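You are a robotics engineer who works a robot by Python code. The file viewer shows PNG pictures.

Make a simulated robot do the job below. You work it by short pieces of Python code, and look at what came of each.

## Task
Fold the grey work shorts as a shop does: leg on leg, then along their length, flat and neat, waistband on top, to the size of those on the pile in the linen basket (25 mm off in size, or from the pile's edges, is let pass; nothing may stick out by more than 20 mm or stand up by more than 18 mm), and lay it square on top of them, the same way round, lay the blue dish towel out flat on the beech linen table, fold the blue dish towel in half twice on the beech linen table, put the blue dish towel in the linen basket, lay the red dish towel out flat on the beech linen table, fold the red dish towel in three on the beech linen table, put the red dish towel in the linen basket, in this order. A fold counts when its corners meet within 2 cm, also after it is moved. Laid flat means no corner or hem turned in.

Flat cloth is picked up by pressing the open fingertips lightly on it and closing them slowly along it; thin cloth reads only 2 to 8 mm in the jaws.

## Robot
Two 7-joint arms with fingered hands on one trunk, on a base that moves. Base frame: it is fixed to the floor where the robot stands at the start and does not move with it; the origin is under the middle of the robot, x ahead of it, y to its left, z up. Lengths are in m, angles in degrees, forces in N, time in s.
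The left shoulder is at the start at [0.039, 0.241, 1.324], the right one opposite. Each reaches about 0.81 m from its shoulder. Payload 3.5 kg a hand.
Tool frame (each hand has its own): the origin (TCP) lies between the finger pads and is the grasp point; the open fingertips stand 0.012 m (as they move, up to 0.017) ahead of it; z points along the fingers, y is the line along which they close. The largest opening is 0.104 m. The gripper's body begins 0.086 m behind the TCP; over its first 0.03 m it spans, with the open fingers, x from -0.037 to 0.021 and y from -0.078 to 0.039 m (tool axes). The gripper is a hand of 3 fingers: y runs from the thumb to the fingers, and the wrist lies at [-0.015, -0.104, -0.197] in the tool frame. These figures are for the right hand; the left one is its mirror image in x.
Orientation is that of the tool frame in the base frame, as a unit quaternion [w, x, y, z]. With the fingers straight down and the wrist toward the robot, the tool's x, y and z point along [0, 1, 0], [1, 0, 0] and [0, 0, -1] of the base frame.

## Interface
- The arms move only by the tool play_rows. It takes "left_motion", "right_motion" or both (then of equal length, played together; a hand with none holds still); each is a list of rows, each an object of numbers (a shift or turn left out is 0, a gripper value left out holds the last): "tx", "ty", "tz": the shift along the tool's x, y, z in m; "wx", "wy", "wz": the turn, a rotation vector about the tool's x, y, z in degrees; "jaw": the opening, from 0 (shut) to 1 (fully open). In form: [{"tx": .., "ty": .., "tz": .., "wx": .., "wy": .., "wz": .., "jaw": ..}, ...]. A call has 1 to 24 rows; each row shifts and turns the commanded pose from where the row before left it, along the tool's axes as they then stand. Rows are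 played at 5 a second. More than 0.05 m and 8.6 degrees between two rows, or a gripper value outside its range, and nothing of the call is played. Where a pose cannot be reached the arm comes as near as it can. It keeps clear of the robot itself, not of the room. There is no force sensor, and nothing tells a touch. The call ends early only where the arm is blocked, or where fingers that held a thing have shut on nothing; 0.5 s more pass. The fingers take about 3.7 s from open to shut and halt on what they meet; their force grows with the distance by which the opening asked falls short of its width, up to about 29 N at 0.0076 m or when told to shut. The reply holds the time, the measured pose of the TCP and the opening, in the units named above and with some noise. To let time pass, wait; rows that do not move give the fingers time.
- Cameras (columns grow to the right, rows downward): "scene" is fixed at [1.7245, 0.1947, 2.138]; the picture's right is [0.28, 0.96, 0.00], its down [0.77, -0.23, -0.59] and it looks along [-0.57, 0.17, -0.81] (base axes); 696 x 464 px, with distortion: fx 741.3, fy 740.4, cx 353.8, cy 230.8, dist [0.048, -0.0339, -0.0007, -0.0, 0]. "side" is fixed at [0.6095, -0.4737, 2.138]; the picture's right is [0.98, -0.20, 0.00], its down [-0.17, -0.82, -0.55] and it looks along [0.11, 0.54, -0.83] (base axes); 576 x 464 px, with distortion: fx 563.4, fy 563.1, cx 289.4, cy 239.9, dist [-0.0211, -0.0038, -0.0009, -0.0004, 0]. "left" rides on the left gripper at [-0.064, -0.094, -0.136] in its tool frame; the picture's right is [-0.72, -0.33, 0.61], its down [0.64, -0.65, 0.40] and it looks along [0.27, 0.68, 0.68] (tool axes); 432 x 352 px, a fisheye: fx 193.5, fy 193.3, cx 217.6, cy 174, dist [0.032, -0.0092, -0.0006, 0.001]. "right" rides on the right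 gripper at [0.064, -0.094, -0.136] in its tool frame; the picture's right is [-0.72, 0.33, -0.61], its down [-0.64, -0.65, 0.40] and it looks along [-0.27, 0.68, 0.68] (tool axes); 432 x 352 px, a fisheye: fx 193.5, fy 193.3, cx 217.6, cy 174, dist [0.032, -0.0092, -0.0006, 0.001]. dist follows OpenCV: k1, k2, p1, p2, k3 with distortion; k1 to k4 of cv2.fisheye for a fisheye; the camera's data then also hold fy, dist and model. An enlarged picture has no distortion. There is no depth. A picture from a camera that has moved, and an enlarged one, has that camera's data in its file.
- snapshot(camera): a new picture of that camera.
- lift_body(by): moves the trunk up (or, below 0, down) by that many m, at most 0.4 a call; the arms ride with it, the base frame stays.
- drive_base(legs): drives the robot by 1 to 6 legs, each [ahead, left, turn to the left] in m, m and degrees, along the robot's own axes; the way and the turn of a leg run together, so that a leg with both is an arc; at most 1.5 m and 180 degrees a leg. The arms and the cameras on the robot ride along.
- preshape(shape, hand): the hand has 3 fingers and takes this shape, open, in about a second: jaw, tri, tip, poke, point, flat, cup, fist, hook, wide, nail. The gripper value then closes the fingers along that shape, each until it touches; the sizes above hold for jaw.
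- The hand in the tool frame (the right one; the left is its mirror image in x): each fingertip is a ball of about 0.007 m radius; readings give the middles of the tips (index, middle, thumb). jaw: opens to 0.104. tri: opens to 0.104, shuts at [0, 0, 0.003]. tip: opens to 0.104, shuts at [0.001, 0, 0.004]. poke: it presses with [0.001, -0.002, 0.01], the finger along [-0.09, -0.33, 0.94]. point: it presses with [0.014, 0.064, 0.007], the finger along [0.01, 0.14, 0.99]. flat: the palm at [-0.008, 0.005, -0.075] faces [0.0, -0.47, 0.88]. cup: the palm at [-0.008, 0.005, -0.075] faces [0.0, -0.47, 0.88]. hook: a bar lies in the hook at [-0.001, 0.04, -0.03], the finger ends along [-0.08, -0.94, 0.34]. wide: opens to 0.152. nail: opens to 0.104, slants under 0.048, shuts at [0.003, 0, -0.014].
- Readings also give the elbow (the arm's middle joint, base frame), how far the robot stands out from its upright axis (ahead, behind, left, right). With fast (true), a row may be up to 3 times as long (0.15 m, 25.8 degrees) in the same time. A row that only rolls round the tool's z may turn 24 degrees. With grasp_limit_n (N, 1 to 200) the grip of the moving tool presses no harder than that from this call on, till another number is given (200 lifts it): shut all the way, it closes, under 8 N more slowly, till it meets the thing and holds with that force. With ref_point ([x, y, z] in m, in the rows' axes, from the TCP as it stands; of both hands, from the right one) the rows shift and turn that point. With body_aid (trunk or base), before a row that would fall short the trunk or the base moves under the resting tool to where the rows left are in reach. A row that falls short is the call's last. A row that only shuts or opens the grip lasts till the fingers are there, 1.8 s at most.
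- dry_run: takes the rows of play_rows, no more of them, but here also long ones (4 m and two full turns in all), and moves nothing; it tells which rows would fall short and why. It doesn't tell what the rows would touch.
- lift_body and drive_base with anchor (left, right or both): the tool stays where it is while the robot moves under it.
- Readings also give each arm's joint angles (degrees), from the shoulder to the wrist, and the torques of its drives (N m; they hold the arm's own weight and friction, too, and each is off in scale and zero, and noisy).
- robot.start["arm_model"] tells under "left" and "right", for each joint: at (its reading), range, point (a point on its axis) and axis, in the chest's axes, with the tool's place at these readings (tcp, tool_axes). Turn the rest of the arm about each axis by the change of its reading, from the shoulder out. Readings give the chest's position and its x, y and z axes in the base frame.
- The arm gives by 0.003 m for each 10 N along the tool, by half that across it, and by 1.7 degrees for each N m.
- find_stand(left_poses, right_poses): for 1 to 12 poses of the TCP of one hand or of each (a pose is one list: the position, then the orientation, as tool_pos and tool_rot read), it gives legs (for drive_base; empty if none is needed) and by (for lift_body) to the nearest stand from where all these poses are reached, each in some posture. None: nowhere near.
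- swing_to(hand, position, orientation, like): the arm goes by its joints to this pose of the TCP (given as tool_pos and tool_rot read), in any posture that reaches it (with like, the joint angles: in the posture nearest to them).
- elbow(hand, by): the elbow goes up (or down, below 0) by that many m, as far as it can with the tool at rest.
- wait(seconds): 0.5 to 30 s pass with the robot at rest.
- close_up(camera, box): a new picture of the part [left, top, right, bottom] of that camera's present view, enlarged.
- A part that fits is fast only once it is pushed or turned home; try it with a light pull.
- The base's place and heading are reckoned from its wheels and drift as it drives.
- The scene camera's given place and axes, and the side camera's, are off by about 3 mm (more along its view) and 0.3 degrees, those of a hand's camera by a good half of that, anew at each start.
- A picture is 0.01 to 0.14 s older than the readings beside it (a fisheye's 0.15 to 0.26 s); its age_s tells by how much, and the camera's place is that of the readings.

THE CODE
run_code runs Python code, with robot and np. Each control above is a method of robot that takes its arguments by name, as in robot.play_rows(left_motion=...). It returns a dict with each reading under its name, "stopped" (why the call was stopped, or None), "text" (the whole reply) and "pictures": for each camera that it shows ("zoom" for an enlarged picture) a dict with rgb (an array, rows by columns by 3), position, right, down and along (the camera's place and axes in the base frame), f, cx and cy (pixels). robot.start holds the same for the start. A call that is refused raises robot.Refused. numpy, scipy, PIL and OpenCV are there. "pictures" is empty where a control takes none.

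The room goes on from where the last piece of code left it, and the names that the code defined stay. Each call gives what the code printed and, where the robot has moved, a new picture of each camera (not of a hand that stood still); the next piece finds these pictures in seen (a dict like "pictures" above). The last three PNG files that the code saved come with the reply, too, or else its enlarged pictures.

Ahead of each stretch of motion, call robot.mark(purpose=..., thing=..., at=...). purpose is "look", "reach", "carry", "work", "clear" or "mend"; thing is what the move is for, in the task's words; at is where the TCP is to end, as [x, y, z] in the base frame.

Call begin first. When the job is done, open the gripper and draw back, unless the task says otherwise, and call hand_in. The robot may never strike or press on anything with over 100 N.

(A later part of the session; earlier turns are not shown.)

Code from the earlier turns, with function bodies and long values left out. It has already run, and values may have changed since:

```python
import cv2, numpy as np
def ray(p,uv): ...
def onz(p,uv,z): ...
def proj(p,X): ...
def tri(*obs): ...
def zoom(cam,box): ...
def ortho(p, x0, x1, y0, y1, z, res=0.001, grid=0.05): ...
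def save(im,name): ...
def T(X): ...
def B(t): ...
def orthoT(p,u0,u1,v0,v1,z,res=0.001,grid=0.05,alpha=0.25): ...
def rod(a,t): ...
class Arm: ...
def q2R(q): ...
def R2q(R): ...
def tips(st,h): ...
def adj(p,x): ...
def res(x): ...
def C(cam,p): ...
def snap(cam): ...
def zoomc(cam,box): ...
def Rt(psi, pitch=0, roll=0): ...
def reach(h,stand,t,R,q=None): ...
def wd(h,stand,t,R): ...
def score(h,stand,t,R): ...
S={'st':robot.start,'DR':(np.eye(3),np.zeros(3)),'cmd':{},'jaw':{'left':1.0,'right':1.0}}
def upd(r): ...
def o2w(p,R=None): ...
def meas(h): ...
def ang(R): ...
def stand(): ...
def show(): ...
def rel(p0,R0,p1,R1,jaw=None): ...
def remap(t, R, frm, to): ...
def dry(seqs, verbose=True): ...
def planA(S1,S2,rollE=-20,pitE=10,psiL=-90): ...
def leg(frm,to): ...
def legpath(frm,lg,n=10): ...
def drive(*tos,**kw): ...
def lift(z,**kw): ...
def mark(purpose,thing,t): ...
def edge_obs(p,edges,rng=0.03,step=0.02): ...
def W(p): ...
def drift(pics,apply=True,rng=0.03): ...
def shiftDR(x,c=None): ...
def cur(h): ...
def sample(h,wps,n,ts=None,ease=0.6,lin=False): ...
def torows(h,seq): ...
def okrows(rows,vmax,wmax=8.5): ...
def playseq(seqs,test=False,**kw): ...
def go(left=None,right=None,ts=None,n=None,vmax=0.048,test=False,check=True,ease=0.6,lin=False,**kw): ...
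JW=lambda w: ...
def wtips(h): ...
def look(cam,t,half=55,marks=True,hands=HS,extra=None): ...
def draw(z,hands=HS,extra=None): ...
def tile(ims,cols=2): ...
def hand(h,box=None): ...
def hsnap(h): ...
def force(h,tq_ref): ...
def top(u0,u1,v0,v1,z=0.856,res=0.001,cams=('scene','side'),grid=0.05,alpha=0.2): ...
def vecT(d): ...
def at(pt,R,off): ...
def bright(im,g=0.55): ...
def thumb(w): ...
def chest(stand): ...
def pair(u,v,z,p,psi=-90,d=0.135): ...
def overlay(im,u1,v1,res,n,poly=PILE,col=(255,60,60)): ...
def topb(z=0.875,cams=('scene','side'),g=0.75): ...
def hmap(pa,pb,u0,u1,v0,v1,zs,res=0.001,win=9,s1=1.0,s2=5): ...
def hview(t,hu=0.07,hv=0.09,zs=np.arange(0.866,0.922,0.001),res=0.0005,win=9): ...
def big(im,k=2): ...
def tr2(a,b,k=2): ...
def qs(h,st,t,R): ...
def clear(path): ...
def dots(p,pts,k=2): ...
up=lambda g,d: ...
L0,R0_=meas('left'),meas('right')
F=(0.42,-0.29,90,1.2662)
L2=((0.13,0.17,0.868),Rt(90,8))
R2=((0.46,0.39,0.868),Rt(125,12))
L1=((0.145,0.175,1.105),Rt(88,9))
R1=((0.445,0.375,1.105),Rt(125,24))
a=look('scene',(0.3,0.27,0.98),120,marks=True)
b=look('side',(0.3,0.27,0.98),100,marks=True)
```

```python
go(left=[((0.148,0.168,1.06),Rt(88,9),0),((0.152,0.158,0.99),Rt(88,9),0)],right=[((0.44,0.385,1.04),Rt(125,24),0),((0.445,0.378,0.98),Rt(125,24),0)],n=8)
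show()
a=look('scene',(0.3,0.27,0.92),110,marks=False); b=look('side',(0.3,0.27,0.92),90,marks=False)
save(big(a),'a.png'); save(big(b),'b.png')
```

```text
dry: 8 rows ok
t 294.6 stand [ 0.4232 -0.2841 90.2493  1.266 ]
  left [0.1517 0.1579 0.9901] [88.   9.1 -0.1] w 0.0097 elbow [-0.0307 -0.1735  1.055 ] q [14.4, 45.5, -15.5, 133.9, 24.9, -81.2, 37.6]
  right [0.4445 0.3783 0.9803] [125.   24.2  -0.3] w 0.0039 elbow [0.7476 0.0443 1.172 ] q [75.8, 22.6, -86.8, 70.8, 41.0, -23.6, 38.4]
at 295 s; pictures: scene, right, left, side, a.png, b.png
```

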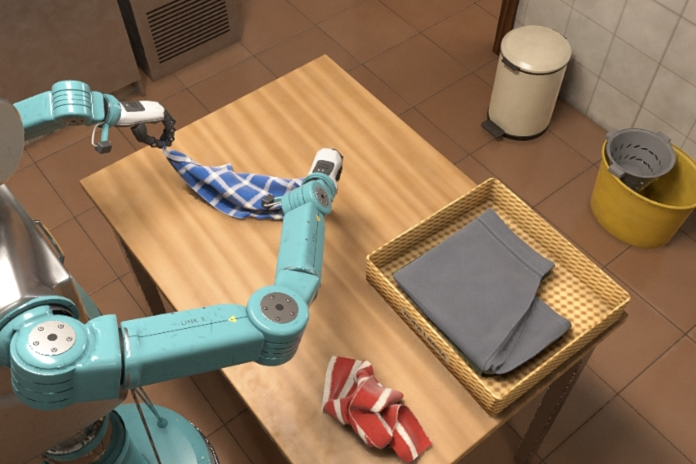

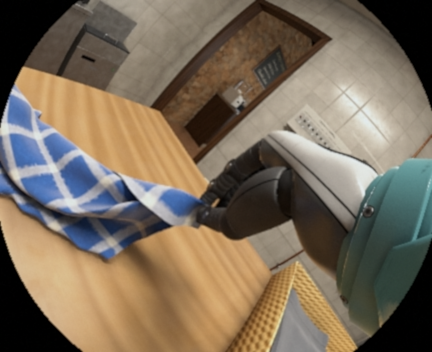

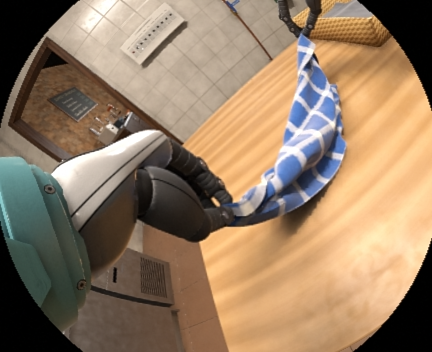

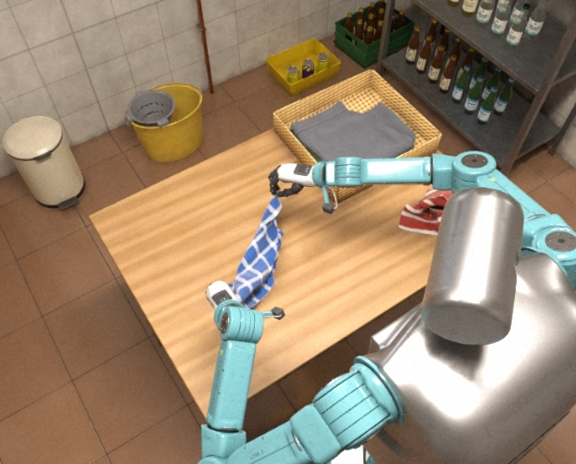

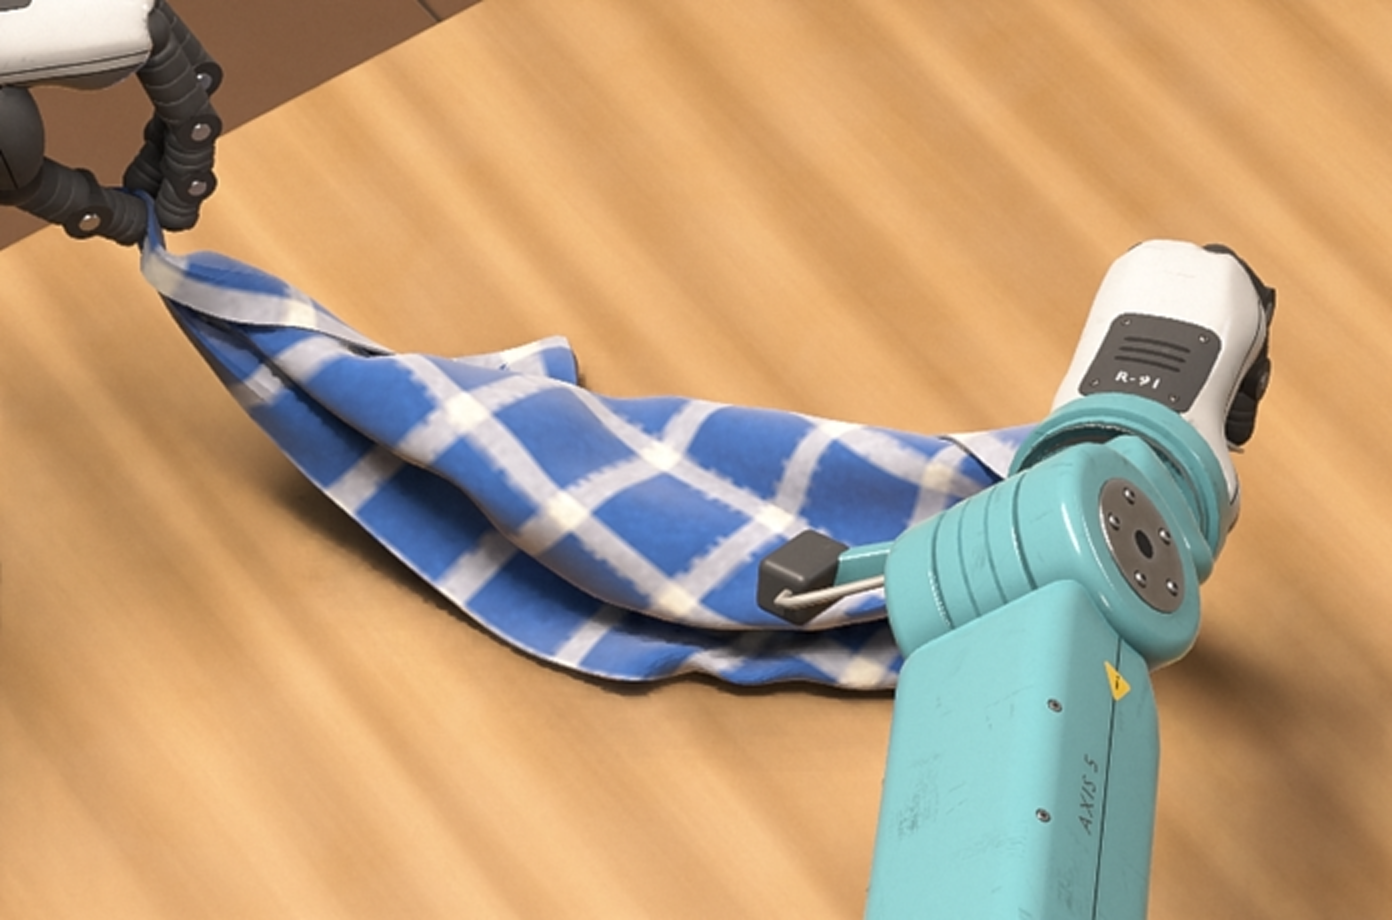

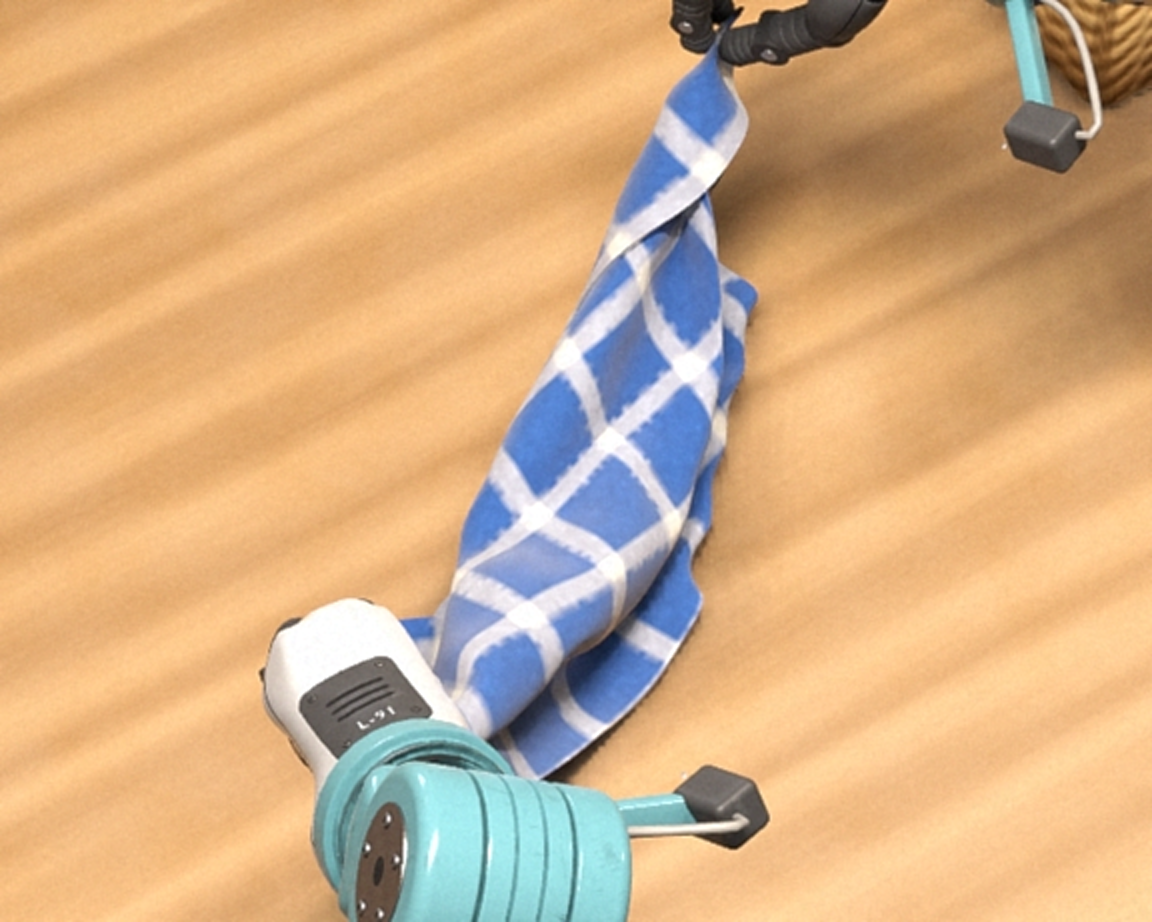

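```python
go(left=[((0.20,0.115,0.955),Rt(82,7),0),((0.245,0.085,0.895),Rt(78,5),0)],right=[((0.49,0.32,0.955),Rt(122,22),0),((0.555,0.265,0.92),Rt(118,20),0)],n=8)
show()
a=look('scene',(0.33,0.24,0.88),110,marks=False); b=look('side',(0.33,0.24,0.88),90,marks=False)
save(big(a),'a.png'); save(big(b),'b.png')
```

```text
dry: 8 rows ok
t 296.8 stand [ 0.4232 -0.2841 90.2493  1.266 ]
  left [0.2452 0.0855 0.8956] [78.3  5.  -0. ] w 0.0097 elbow [ 0.009  -0.2174  1.014 ] q [3.7, 37.2, -32.0, 135.2, 6.9, -75.3, 36.9]
  right [0.5545 0.2654 0.9196] [118.2  20.4  -0.1] w 0.0039 elbow [ 0.8579 -0.0489  1.125 ] q [55.6, 46.4, -76.0, 102.8, 17.6, -34.9, 53.3]
at 297 s; pictures: scene, right, left, side, a.png, b.png
```

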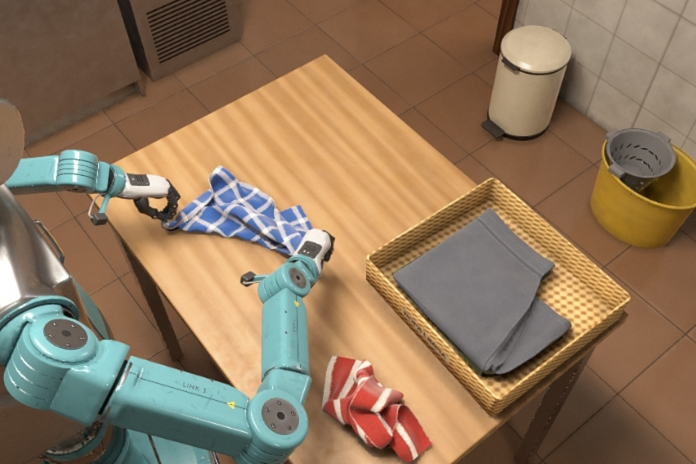

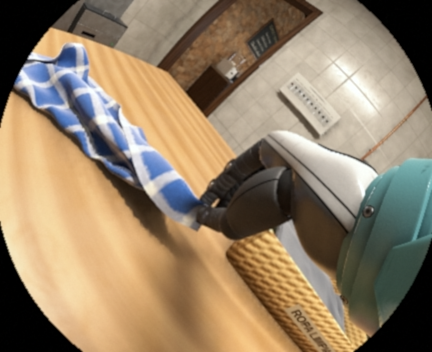

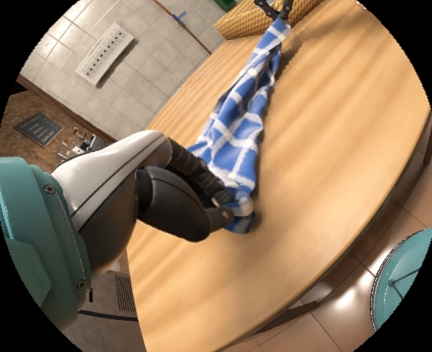

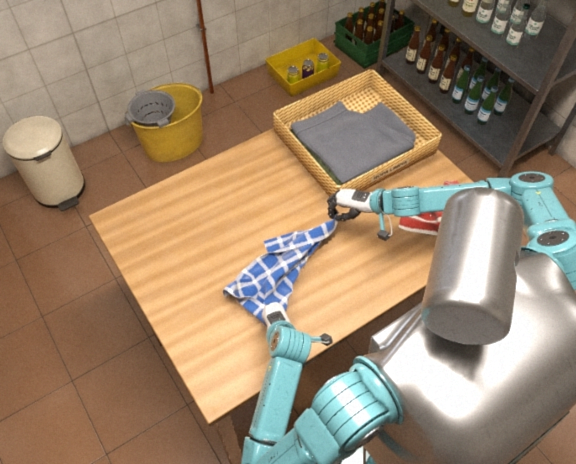

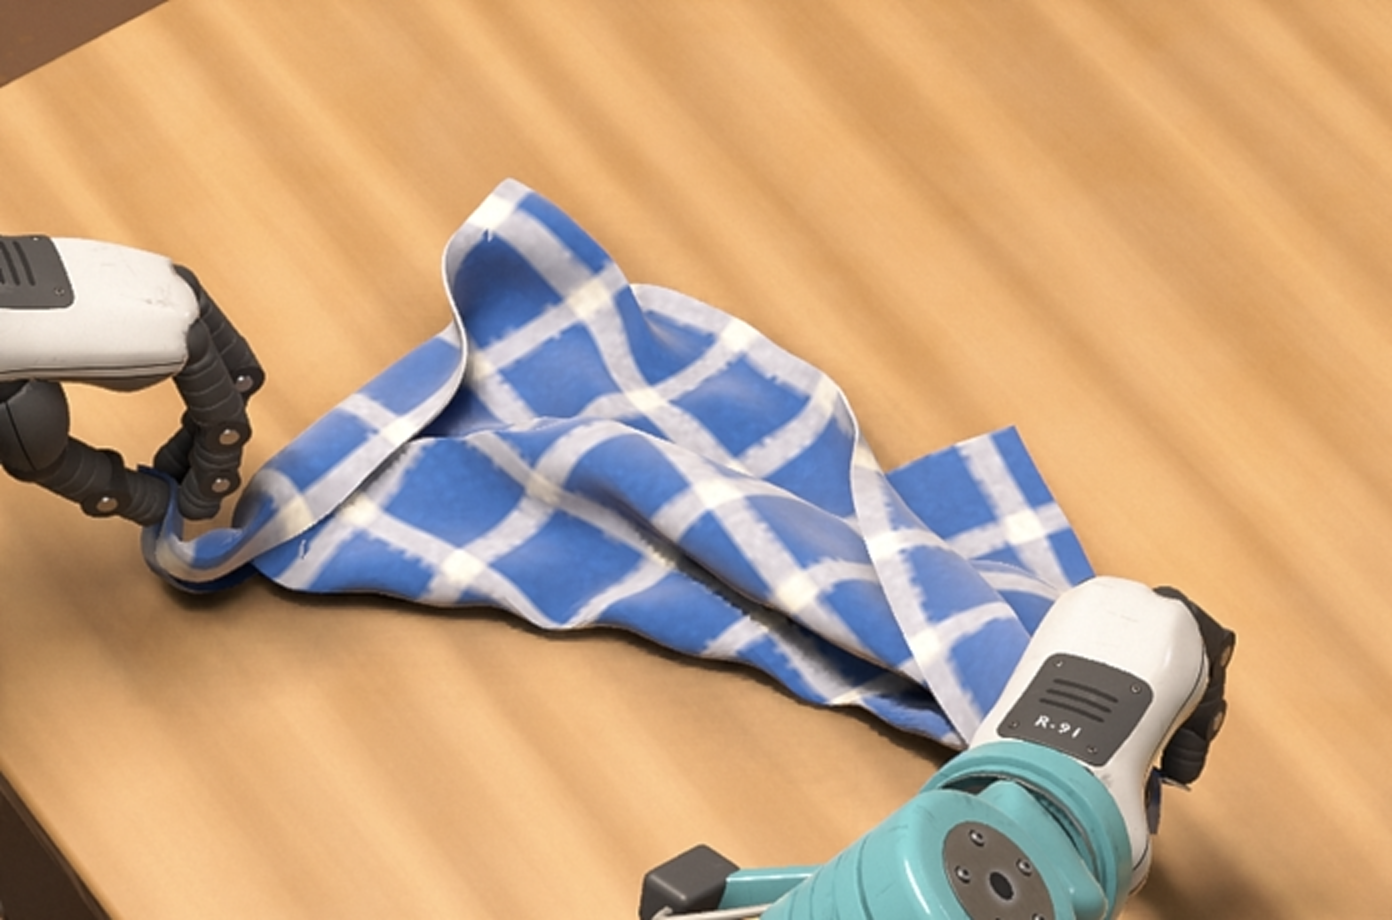

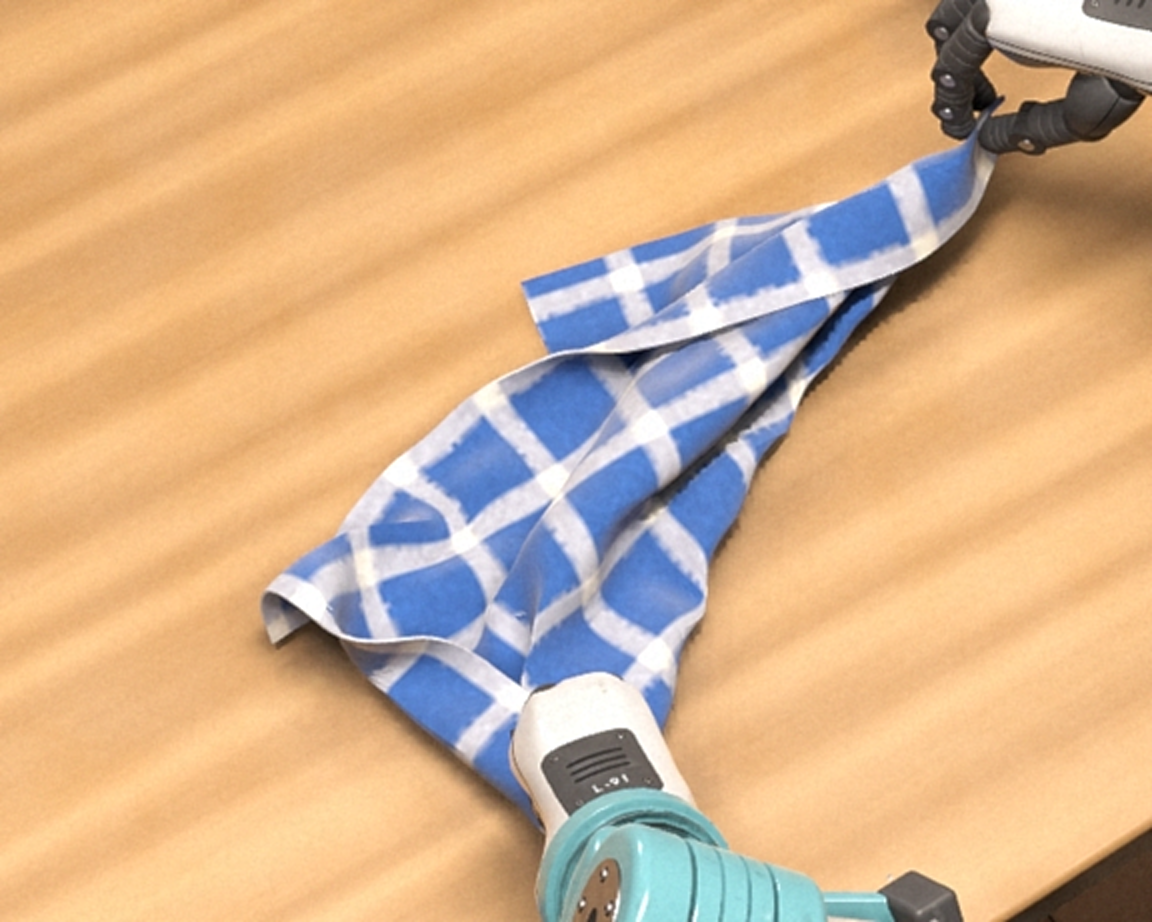

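```python
a=look('scene',(0.22,0.245,0.87),42,marks=False); b=look('side',(0.22,0.245,0.87),32,marks=False)
save(big(a),'a.png'); save(big(b),'b.png')
zr=W(zoom('right',[20,25,120,115])); save(big(zr['rgb'],2),'c.png')
```

```text
at 297 s; pictures: a.png, b.png, c.png
```

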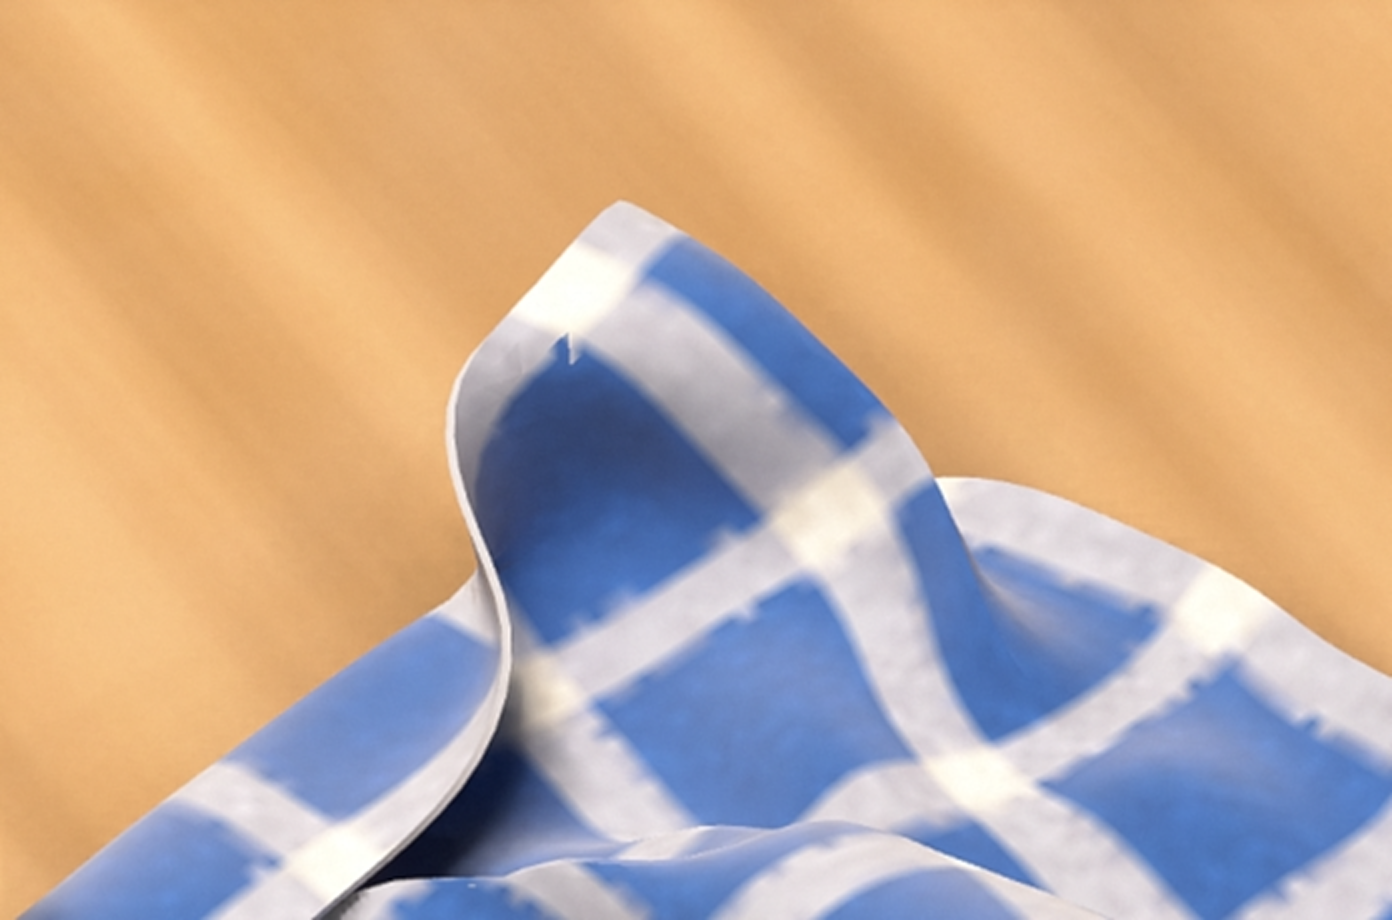

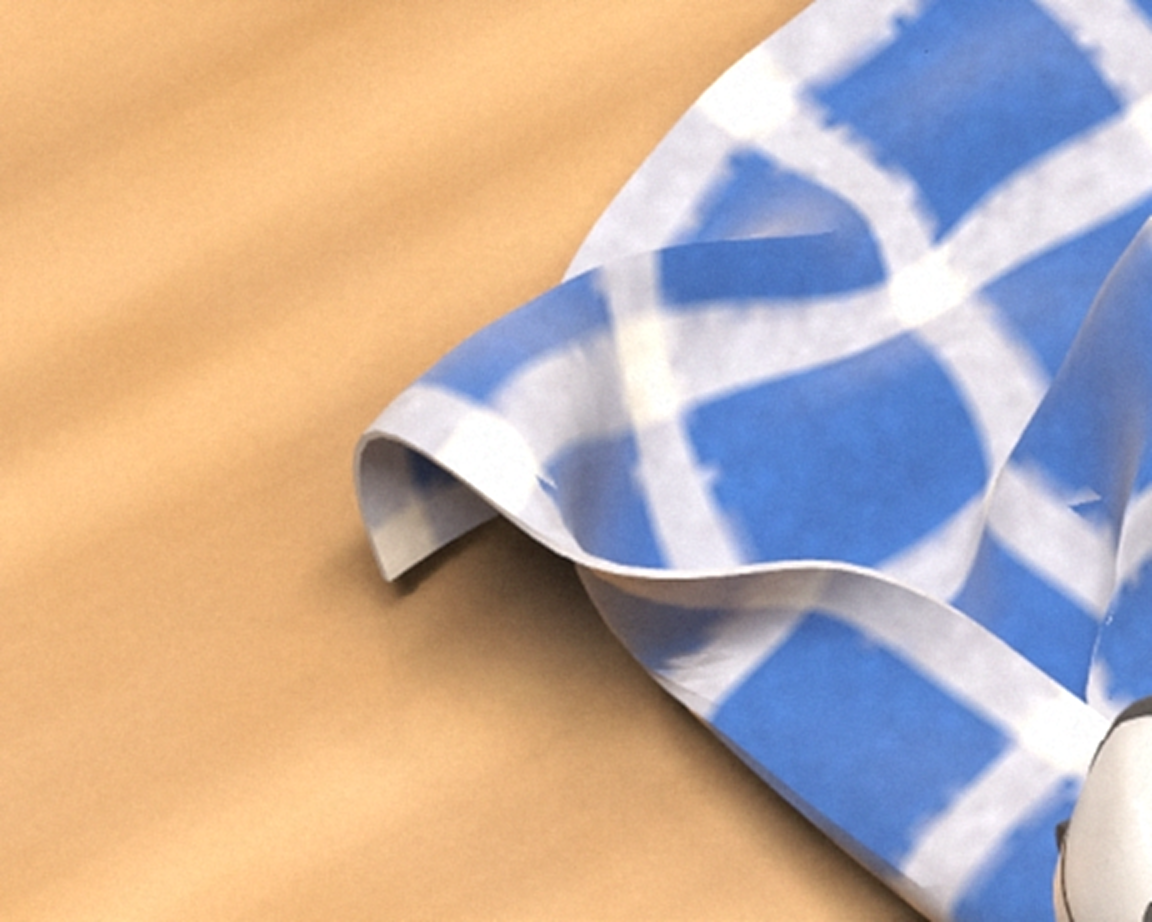

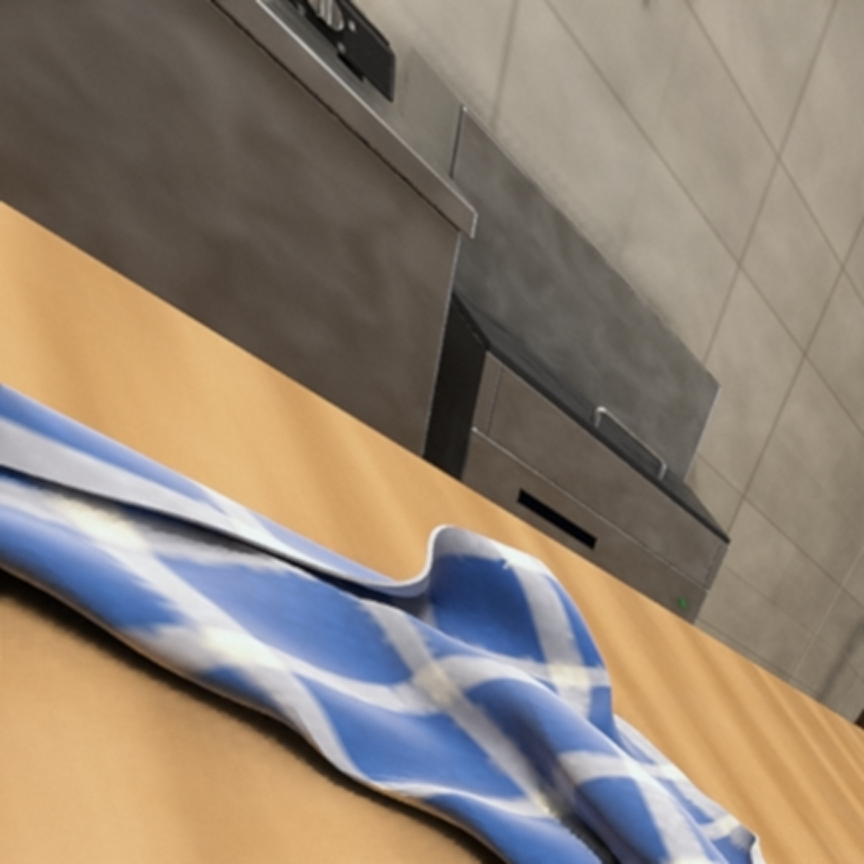

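```python
pa,pb=S['zscene'],S['zside']
for n,a,b in [('top',(622,200),(378,430)),('cross1',(575,285),(495,455)),('nick',(570,340),(545,480)),('cross2',(825,515),(648,385)),('cross3',(975,775),(930,288)),('hemcross',(1215,610),(745,100)),('hem s2',(505,660),(830,565)),('hem s3',(335,865),(1070,735)),('hem mid',(450,420),(640,575))]:
    print(n,tr2(a,b))
for n,b in [('tip',(390,582)),('base',(498,517)),('base2',(563,280)),('nearfoot',(580,570))]:
    print(n,T(onz(pb,(b[0]/2,b[1]/2),0.853)))
```

```text
top (array([0.1937, 0.2531, 0.8944]), [0.0007, 0.0007])
cross1 (array([0.2048, 0.2392, 0.897 ]), [0.0005, 0.0005])
nick (array([0.2095, 0.2345, 0.8928]), [0.0009, 0.0009])
cross2 (array([0.2351, 0.2541, 0.8653]), [0.0012, 0.0012])
cross3 (array([0.2792, 0.2489, 0.857 ]), [0.0005, 0.0005])
hemcross (array([0.2736, 0.2914, 0.8549]), [0.0002, 0.0002])
hem s2 (array([0.239 , 0.2053, 0.8786]), [0.0018, 0.0018])
hem s3 (array([0.2536, 0.1679, 0.8757]), [0.0003, 0.0003])
hem mid (array([0.2126, 0.2139, 0.8941]), [0.0009, 0.0009])
tip [0.1909 0.2518 0.853 ]
base [0.209  0.2524 0.853 ]
base2 [0.2365 0.2808 0.853 ]
nearfoot [0.2145 0.2385 0.853 ]
at 297 s; pictures: none, as the robot has not moved
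```

```python
RD=Rt(110,0,-45); pD=np.array([0.203,0.256,0.875])
pre=pD+np.array([-0.034,-0.020,0.004])
st=stand()
print(qs('left',st,pre,RD),qs('left',st,(0.15,0.2,1.12),Rt(15,45)))
mark('reach','blue dish towel',pD)
t0,R0=meas('left')
go(left=[(t0+[0,0,0.002],R0,JW(0.025)),(t0+[-0.02,0.01,0.035],Rt(82,4,-6),JW(0.035)),((0.165,0.19,0.915),Rt(100,1,-32),JW(0.028)),(pre,RD,JW(0.024))],ts=[3,5,10,13],n=13)
show()
a=look('scene',(0.22,0.18,0.87),70); b=look('side',(0.22,0.18,0.87),55)
save(big(a),'a.png'); save(big(b),'b.png'); save(big(hand('left')),'c.png')
```

```text
([8, 19, 4, 98, 46, -51, 27], 0.0002, 0.426) ([39, 58, -22, 85, 138, -71, -74], 0.0, 0.467)
dry: 13 rows ok
t 300.0 stand [ 0.4232 -0.2841 90.2493  1.2666]
  left [0.1687 0.236  0.8798] [109.9   0.  -44.8] w 0.0242 elbow [ 0.0268 -0.1905  1.007 ] q [8.7, 31.2, -8.7, 97.1, 47.1, -41.6, 39.8]
  right [0.5545 0.2655 0.92  ] [118.2  20.4  -0.1] w 0.0039 elbow [ 0.8582 -0.0479  1.126 ] q [55.6, 46.4, -76.1, 102.7, 17.7, -34.8, 53.2]
at 300 s; pictures: scene, left, side, a.png, b.png, c.png
```

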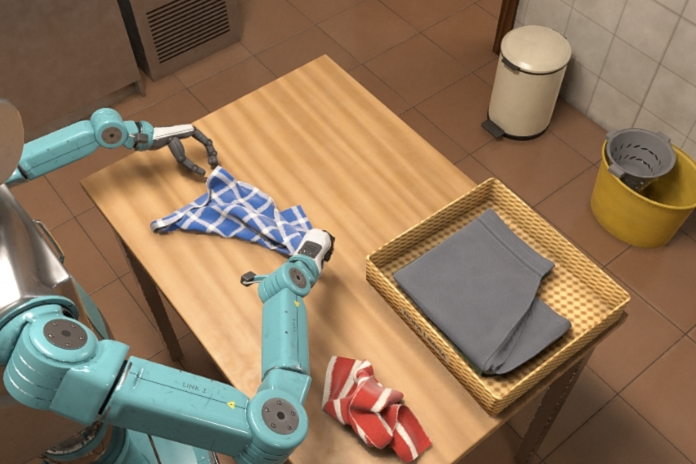

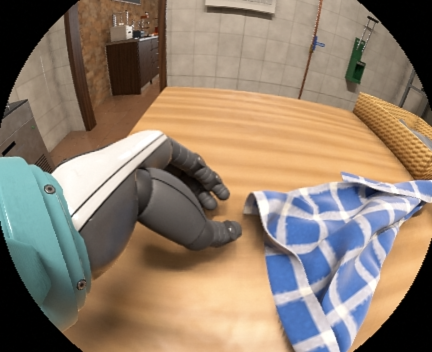

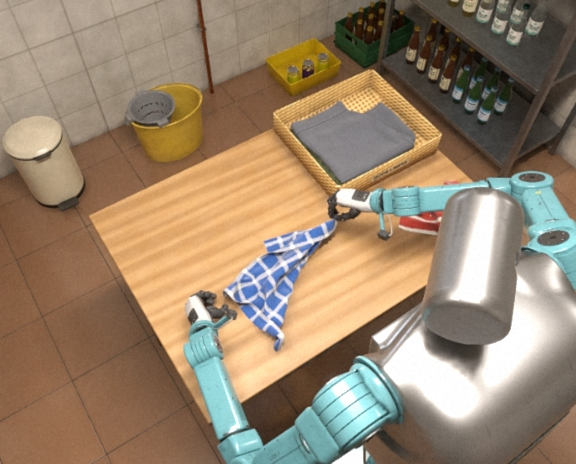

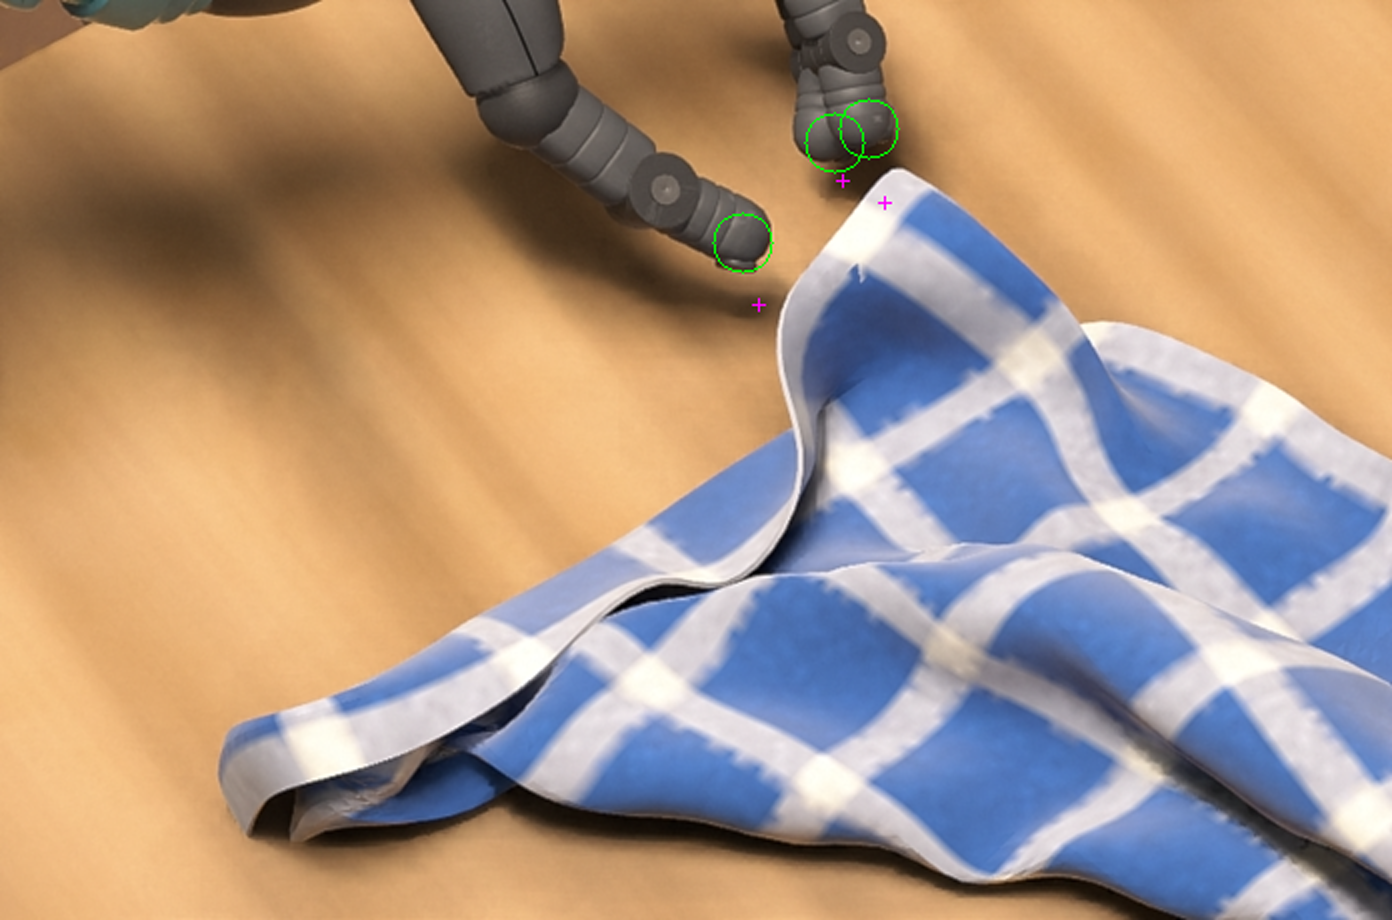

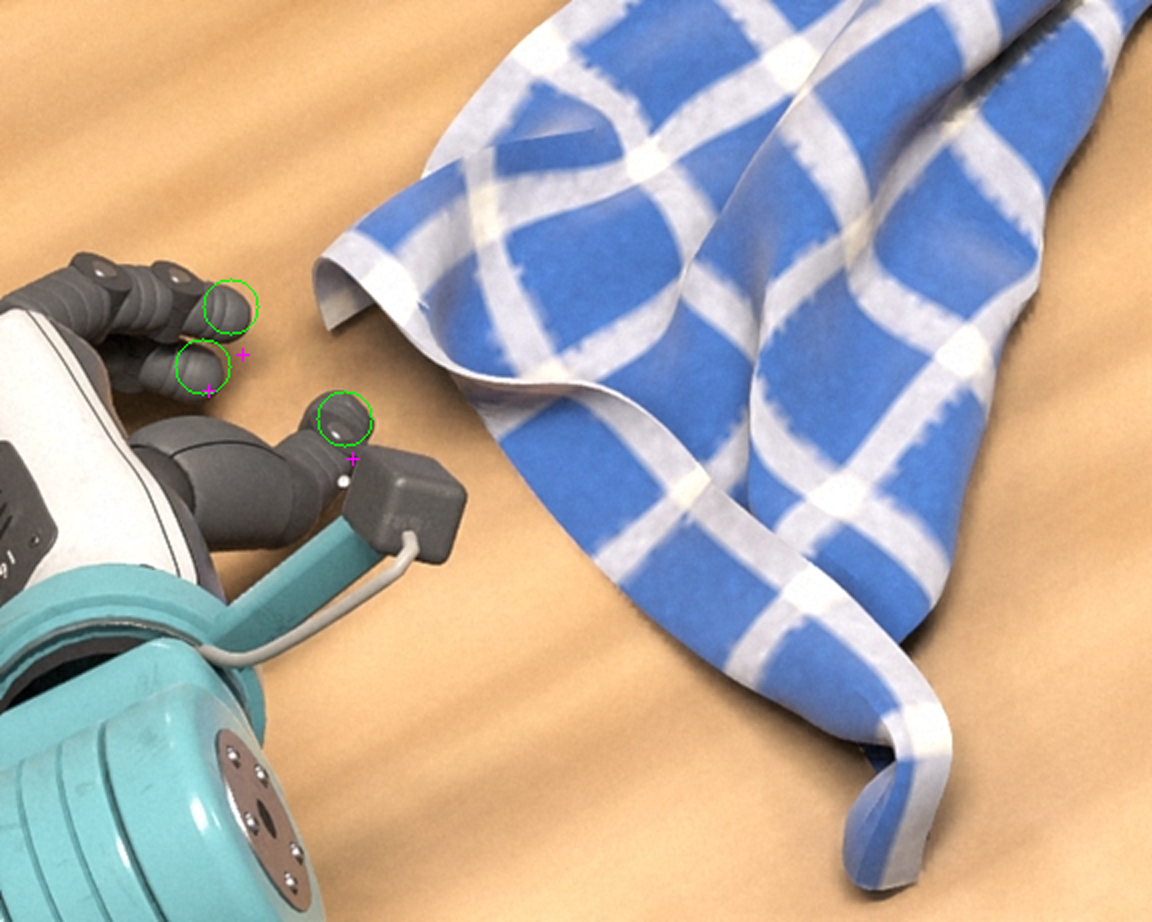

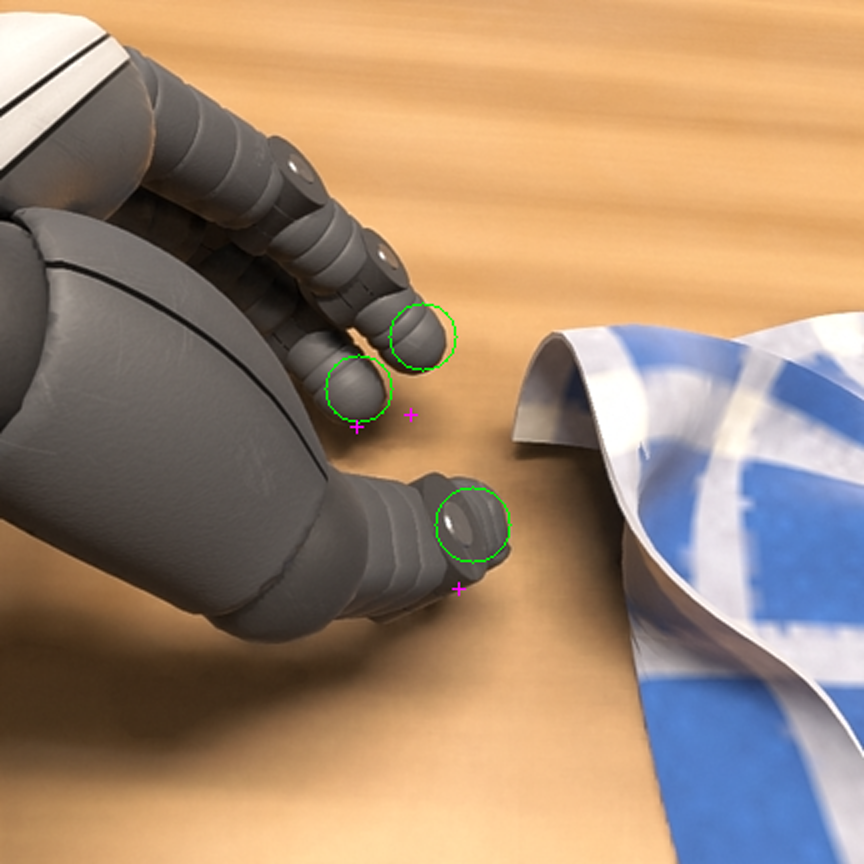

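```python
pb=S['zside']; pl=S['zleft']
def tri2(p1,a,p2,b,k=2):
    p,e=tri((p1,(a[0]/k,a[1]/k)),(p2,(b[0]/k,b[1]/k))); return T(p),e
print(tri2(pb,(330,330),pl,(513,441))); print(tri2(pb,(325,260),pl,(556,335))); print(tri2(pb,(370,303),pl,(598,448)))
print(T(wtips('left')))
```

```text
(array([0.1897, 0.2499, 0.8581]), [0.0, 0.0])
(array([0.1923, 0.2503, 0.8908]), [0.0002, 0.0002])
(array([0.2025, 0.2453, 0.8659]), [0.003, 0.003])
[[0.1686 0.2566 0.8812]
 [0.157  0.2529 0.8687]
 [0.1771 0.2177 0.8774]]
at 300 s; pictures: none, as the robot has not moved
```

```python
pD=np.array([0.204,0.254,0.875]); RD=Rt(107,0,-45)
go(left=[((0.186,0.249,0.876),RD,JW(0.024)),(pD,RD,JW(0.022)),(pD,RD,0),(pD,RD,0)],ts=[2,4,9,10],n=10,lin=True,ease=0)
show()
b=look('side',(0.21,0.25,0.87),32,marks=False)
save(tile([big(hand('left')),big(b)]),'c.png')
```

```text
dry: 10 rows ok
t 303.9 stand [ 0.4232 -0.2841 90.2493  1.2665]
  left [0.2037 0.2549 0.8757] [107.3  -0.3 -45. ] w 0.007 elbow [ 0.0453 -0.1648  1.003 ] q [14.2, 27.5, -12.9, 92.8, 45.8, -42.3, 38.6]
  right [0.5546 0.2655 0.9199] [118.2  20.4  -0.1] w 0.0039 elbow [ 0.8582 -0.0479  1.126 ] q [55.6, 46.4, -76.1, 102.7, 17.7, -34.8, 53.2]
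at 304 s; pictures: scene, left, side
```

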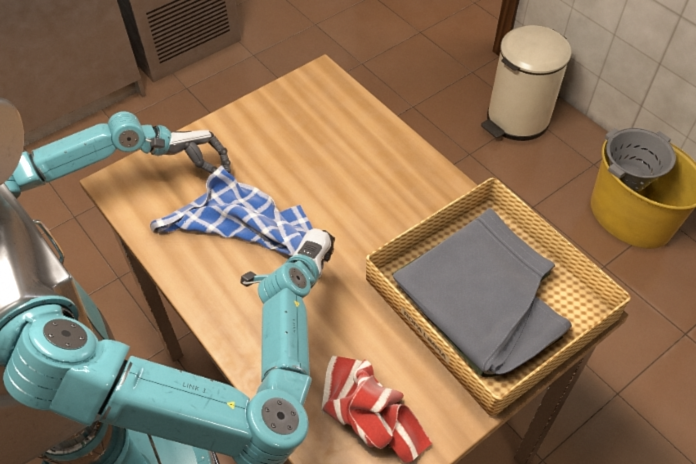

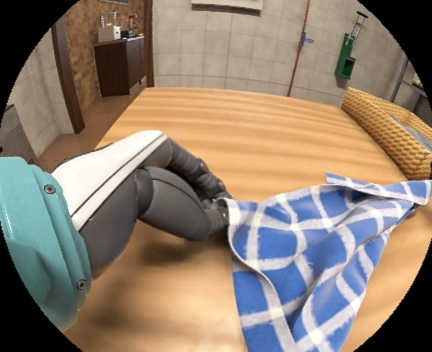

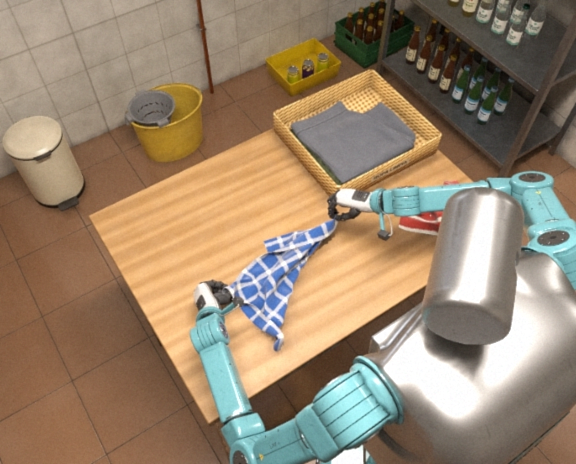

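```python
b=look('side',(0.21,0.25,0.87),32,marks=False)
save(tile([big(hand('left')),big(b)]),'c.png')
F=(0.20,-0.41,90,1.2662)
RL=Rt(35,35,-20); RR=Rt(115,20)
for h,g in (('left',((0.04,0.05,1.14),RL)),('left',((0.04,0.30,0.875),RL)),('right',((0.39,0.05,1.14),RR)),('right',((0.39,0.30,0.875),RR))): print(h,qs(h,F,*g))
r=dry({'left':[(None,(0.2,0.24,1.0),Rt(70,20,-35)),(F,(0.04,0.05,1.14),RL),(F,(0.04,0.30,0.875),RL)],'right':[(None,(0.55,0.25,1.0),RR),(F,(0.39,0.05,1.14),RR),(F,(0.39,0.30,0.875),RR)]})
print(np.linalg.norm(meas('left')[0]-meas('right')[0]))
```

```text
left ([39, 50, -19, 108, 111, -59, -27], 0.0, 0.386)
left ([60, 18, -50, 26, -47, 58, 92], 0.094, 0.696)
right ([38, 35, -10, 137, 46, -93, 20], 0.0, 0.267)
right ([56, 15, -38, 38, 67, -27, -35], 0.0001, 0.567)
left hand would fall short: row 3 (row 3: the arm is stretched; short by 0.126 m and 0.0 degrees; the last pose is in reach with the trunk moved by -0.3 m; with body_aid the robot looks for a place from which the rows are in reach)
left fingertips at the last pose, as now bent (base frame): [[0.644, 0.374, 0.88], [0.633, 0.386, 0.876], [0.632, 0.37, 0.872]]
right fingertips at the last pose, as now bent (base frame): [[0.957, 0.482, 0.874], [0.97, 0.493, 0.874], [0.969, 0.474, 0.87]]
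0.35383749094746875
at 304 s; pictures: scene, side
```

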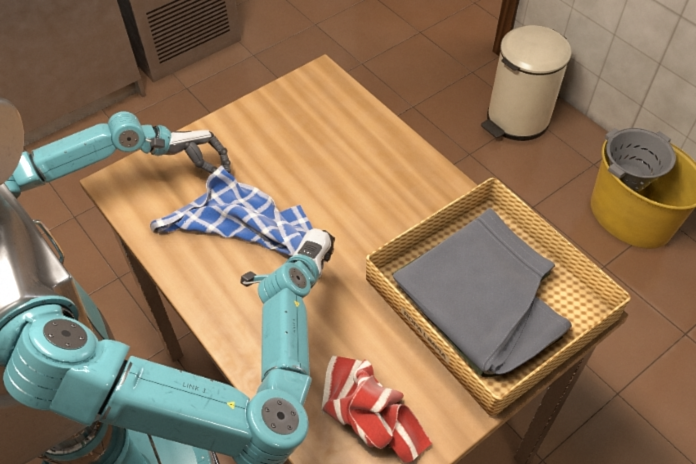

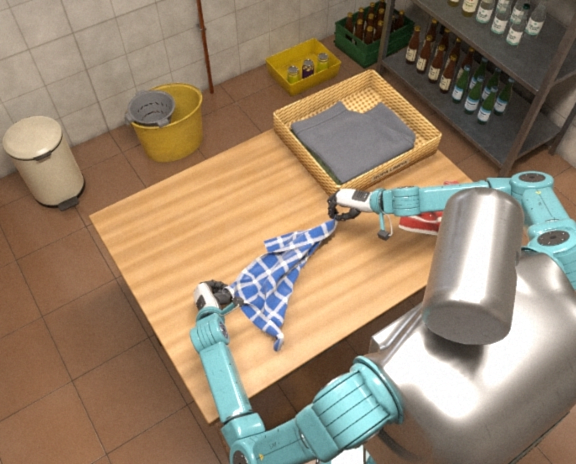

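```python
save(tile([big(hand('left')),cv2.resize(look('side',(0.21,0.25,0.87),32,marks=False),(864,696))]),'c.png')
mark('work','blue dish towel',(0.235,0.28,1.16))
RL=Rt(85,25,-40); RR=Rt(102,20)
go(left=[((0.208,0.256,0.93),Rt(102,6,-44),0),((0.235,0.28,1.17),RL,0)],right=[((0.562,0.268,0.96),Rt(114,20),0),((0.605,0.28,1.17),RR,0)],ts=[3,11],n=11)
show()
zr=W(zoom('right',[10,60,240,310])); zl=W(zoom('left',[200,90,431,330]))
save(tile([big(zl['rgb']),big(zr['rgb'])]),'b.png')
save(big(look('side',(0.42,0.28,1.03),100,marks=False)),'a.png')
```

```text
dry: 11 rows ok
t 306.5 stand [ 0.4232 -0.2841 90.2493  1.2658]
  left [0.2346 0.2808 1.1709] [ 85.1  25.1 -40. ] w 0.007 elbow [-0.0042 -0.0687  1.089 ] q [41.9, 38.4, -13.8, 108.5, 64.4, -57.8, 29.7]
  right [0.6052 0.28   1.1697] [102.2  20.3   0. ] w 0.0039 elbow [ 0.8792 -0.0241  1.233 ] q [82.9, 51.7, -64.4, 116.2, 46.3, -70.2, 52.0]
at 308 s; pictures: scene, right, left, side, c.png, b.png, a.png
```

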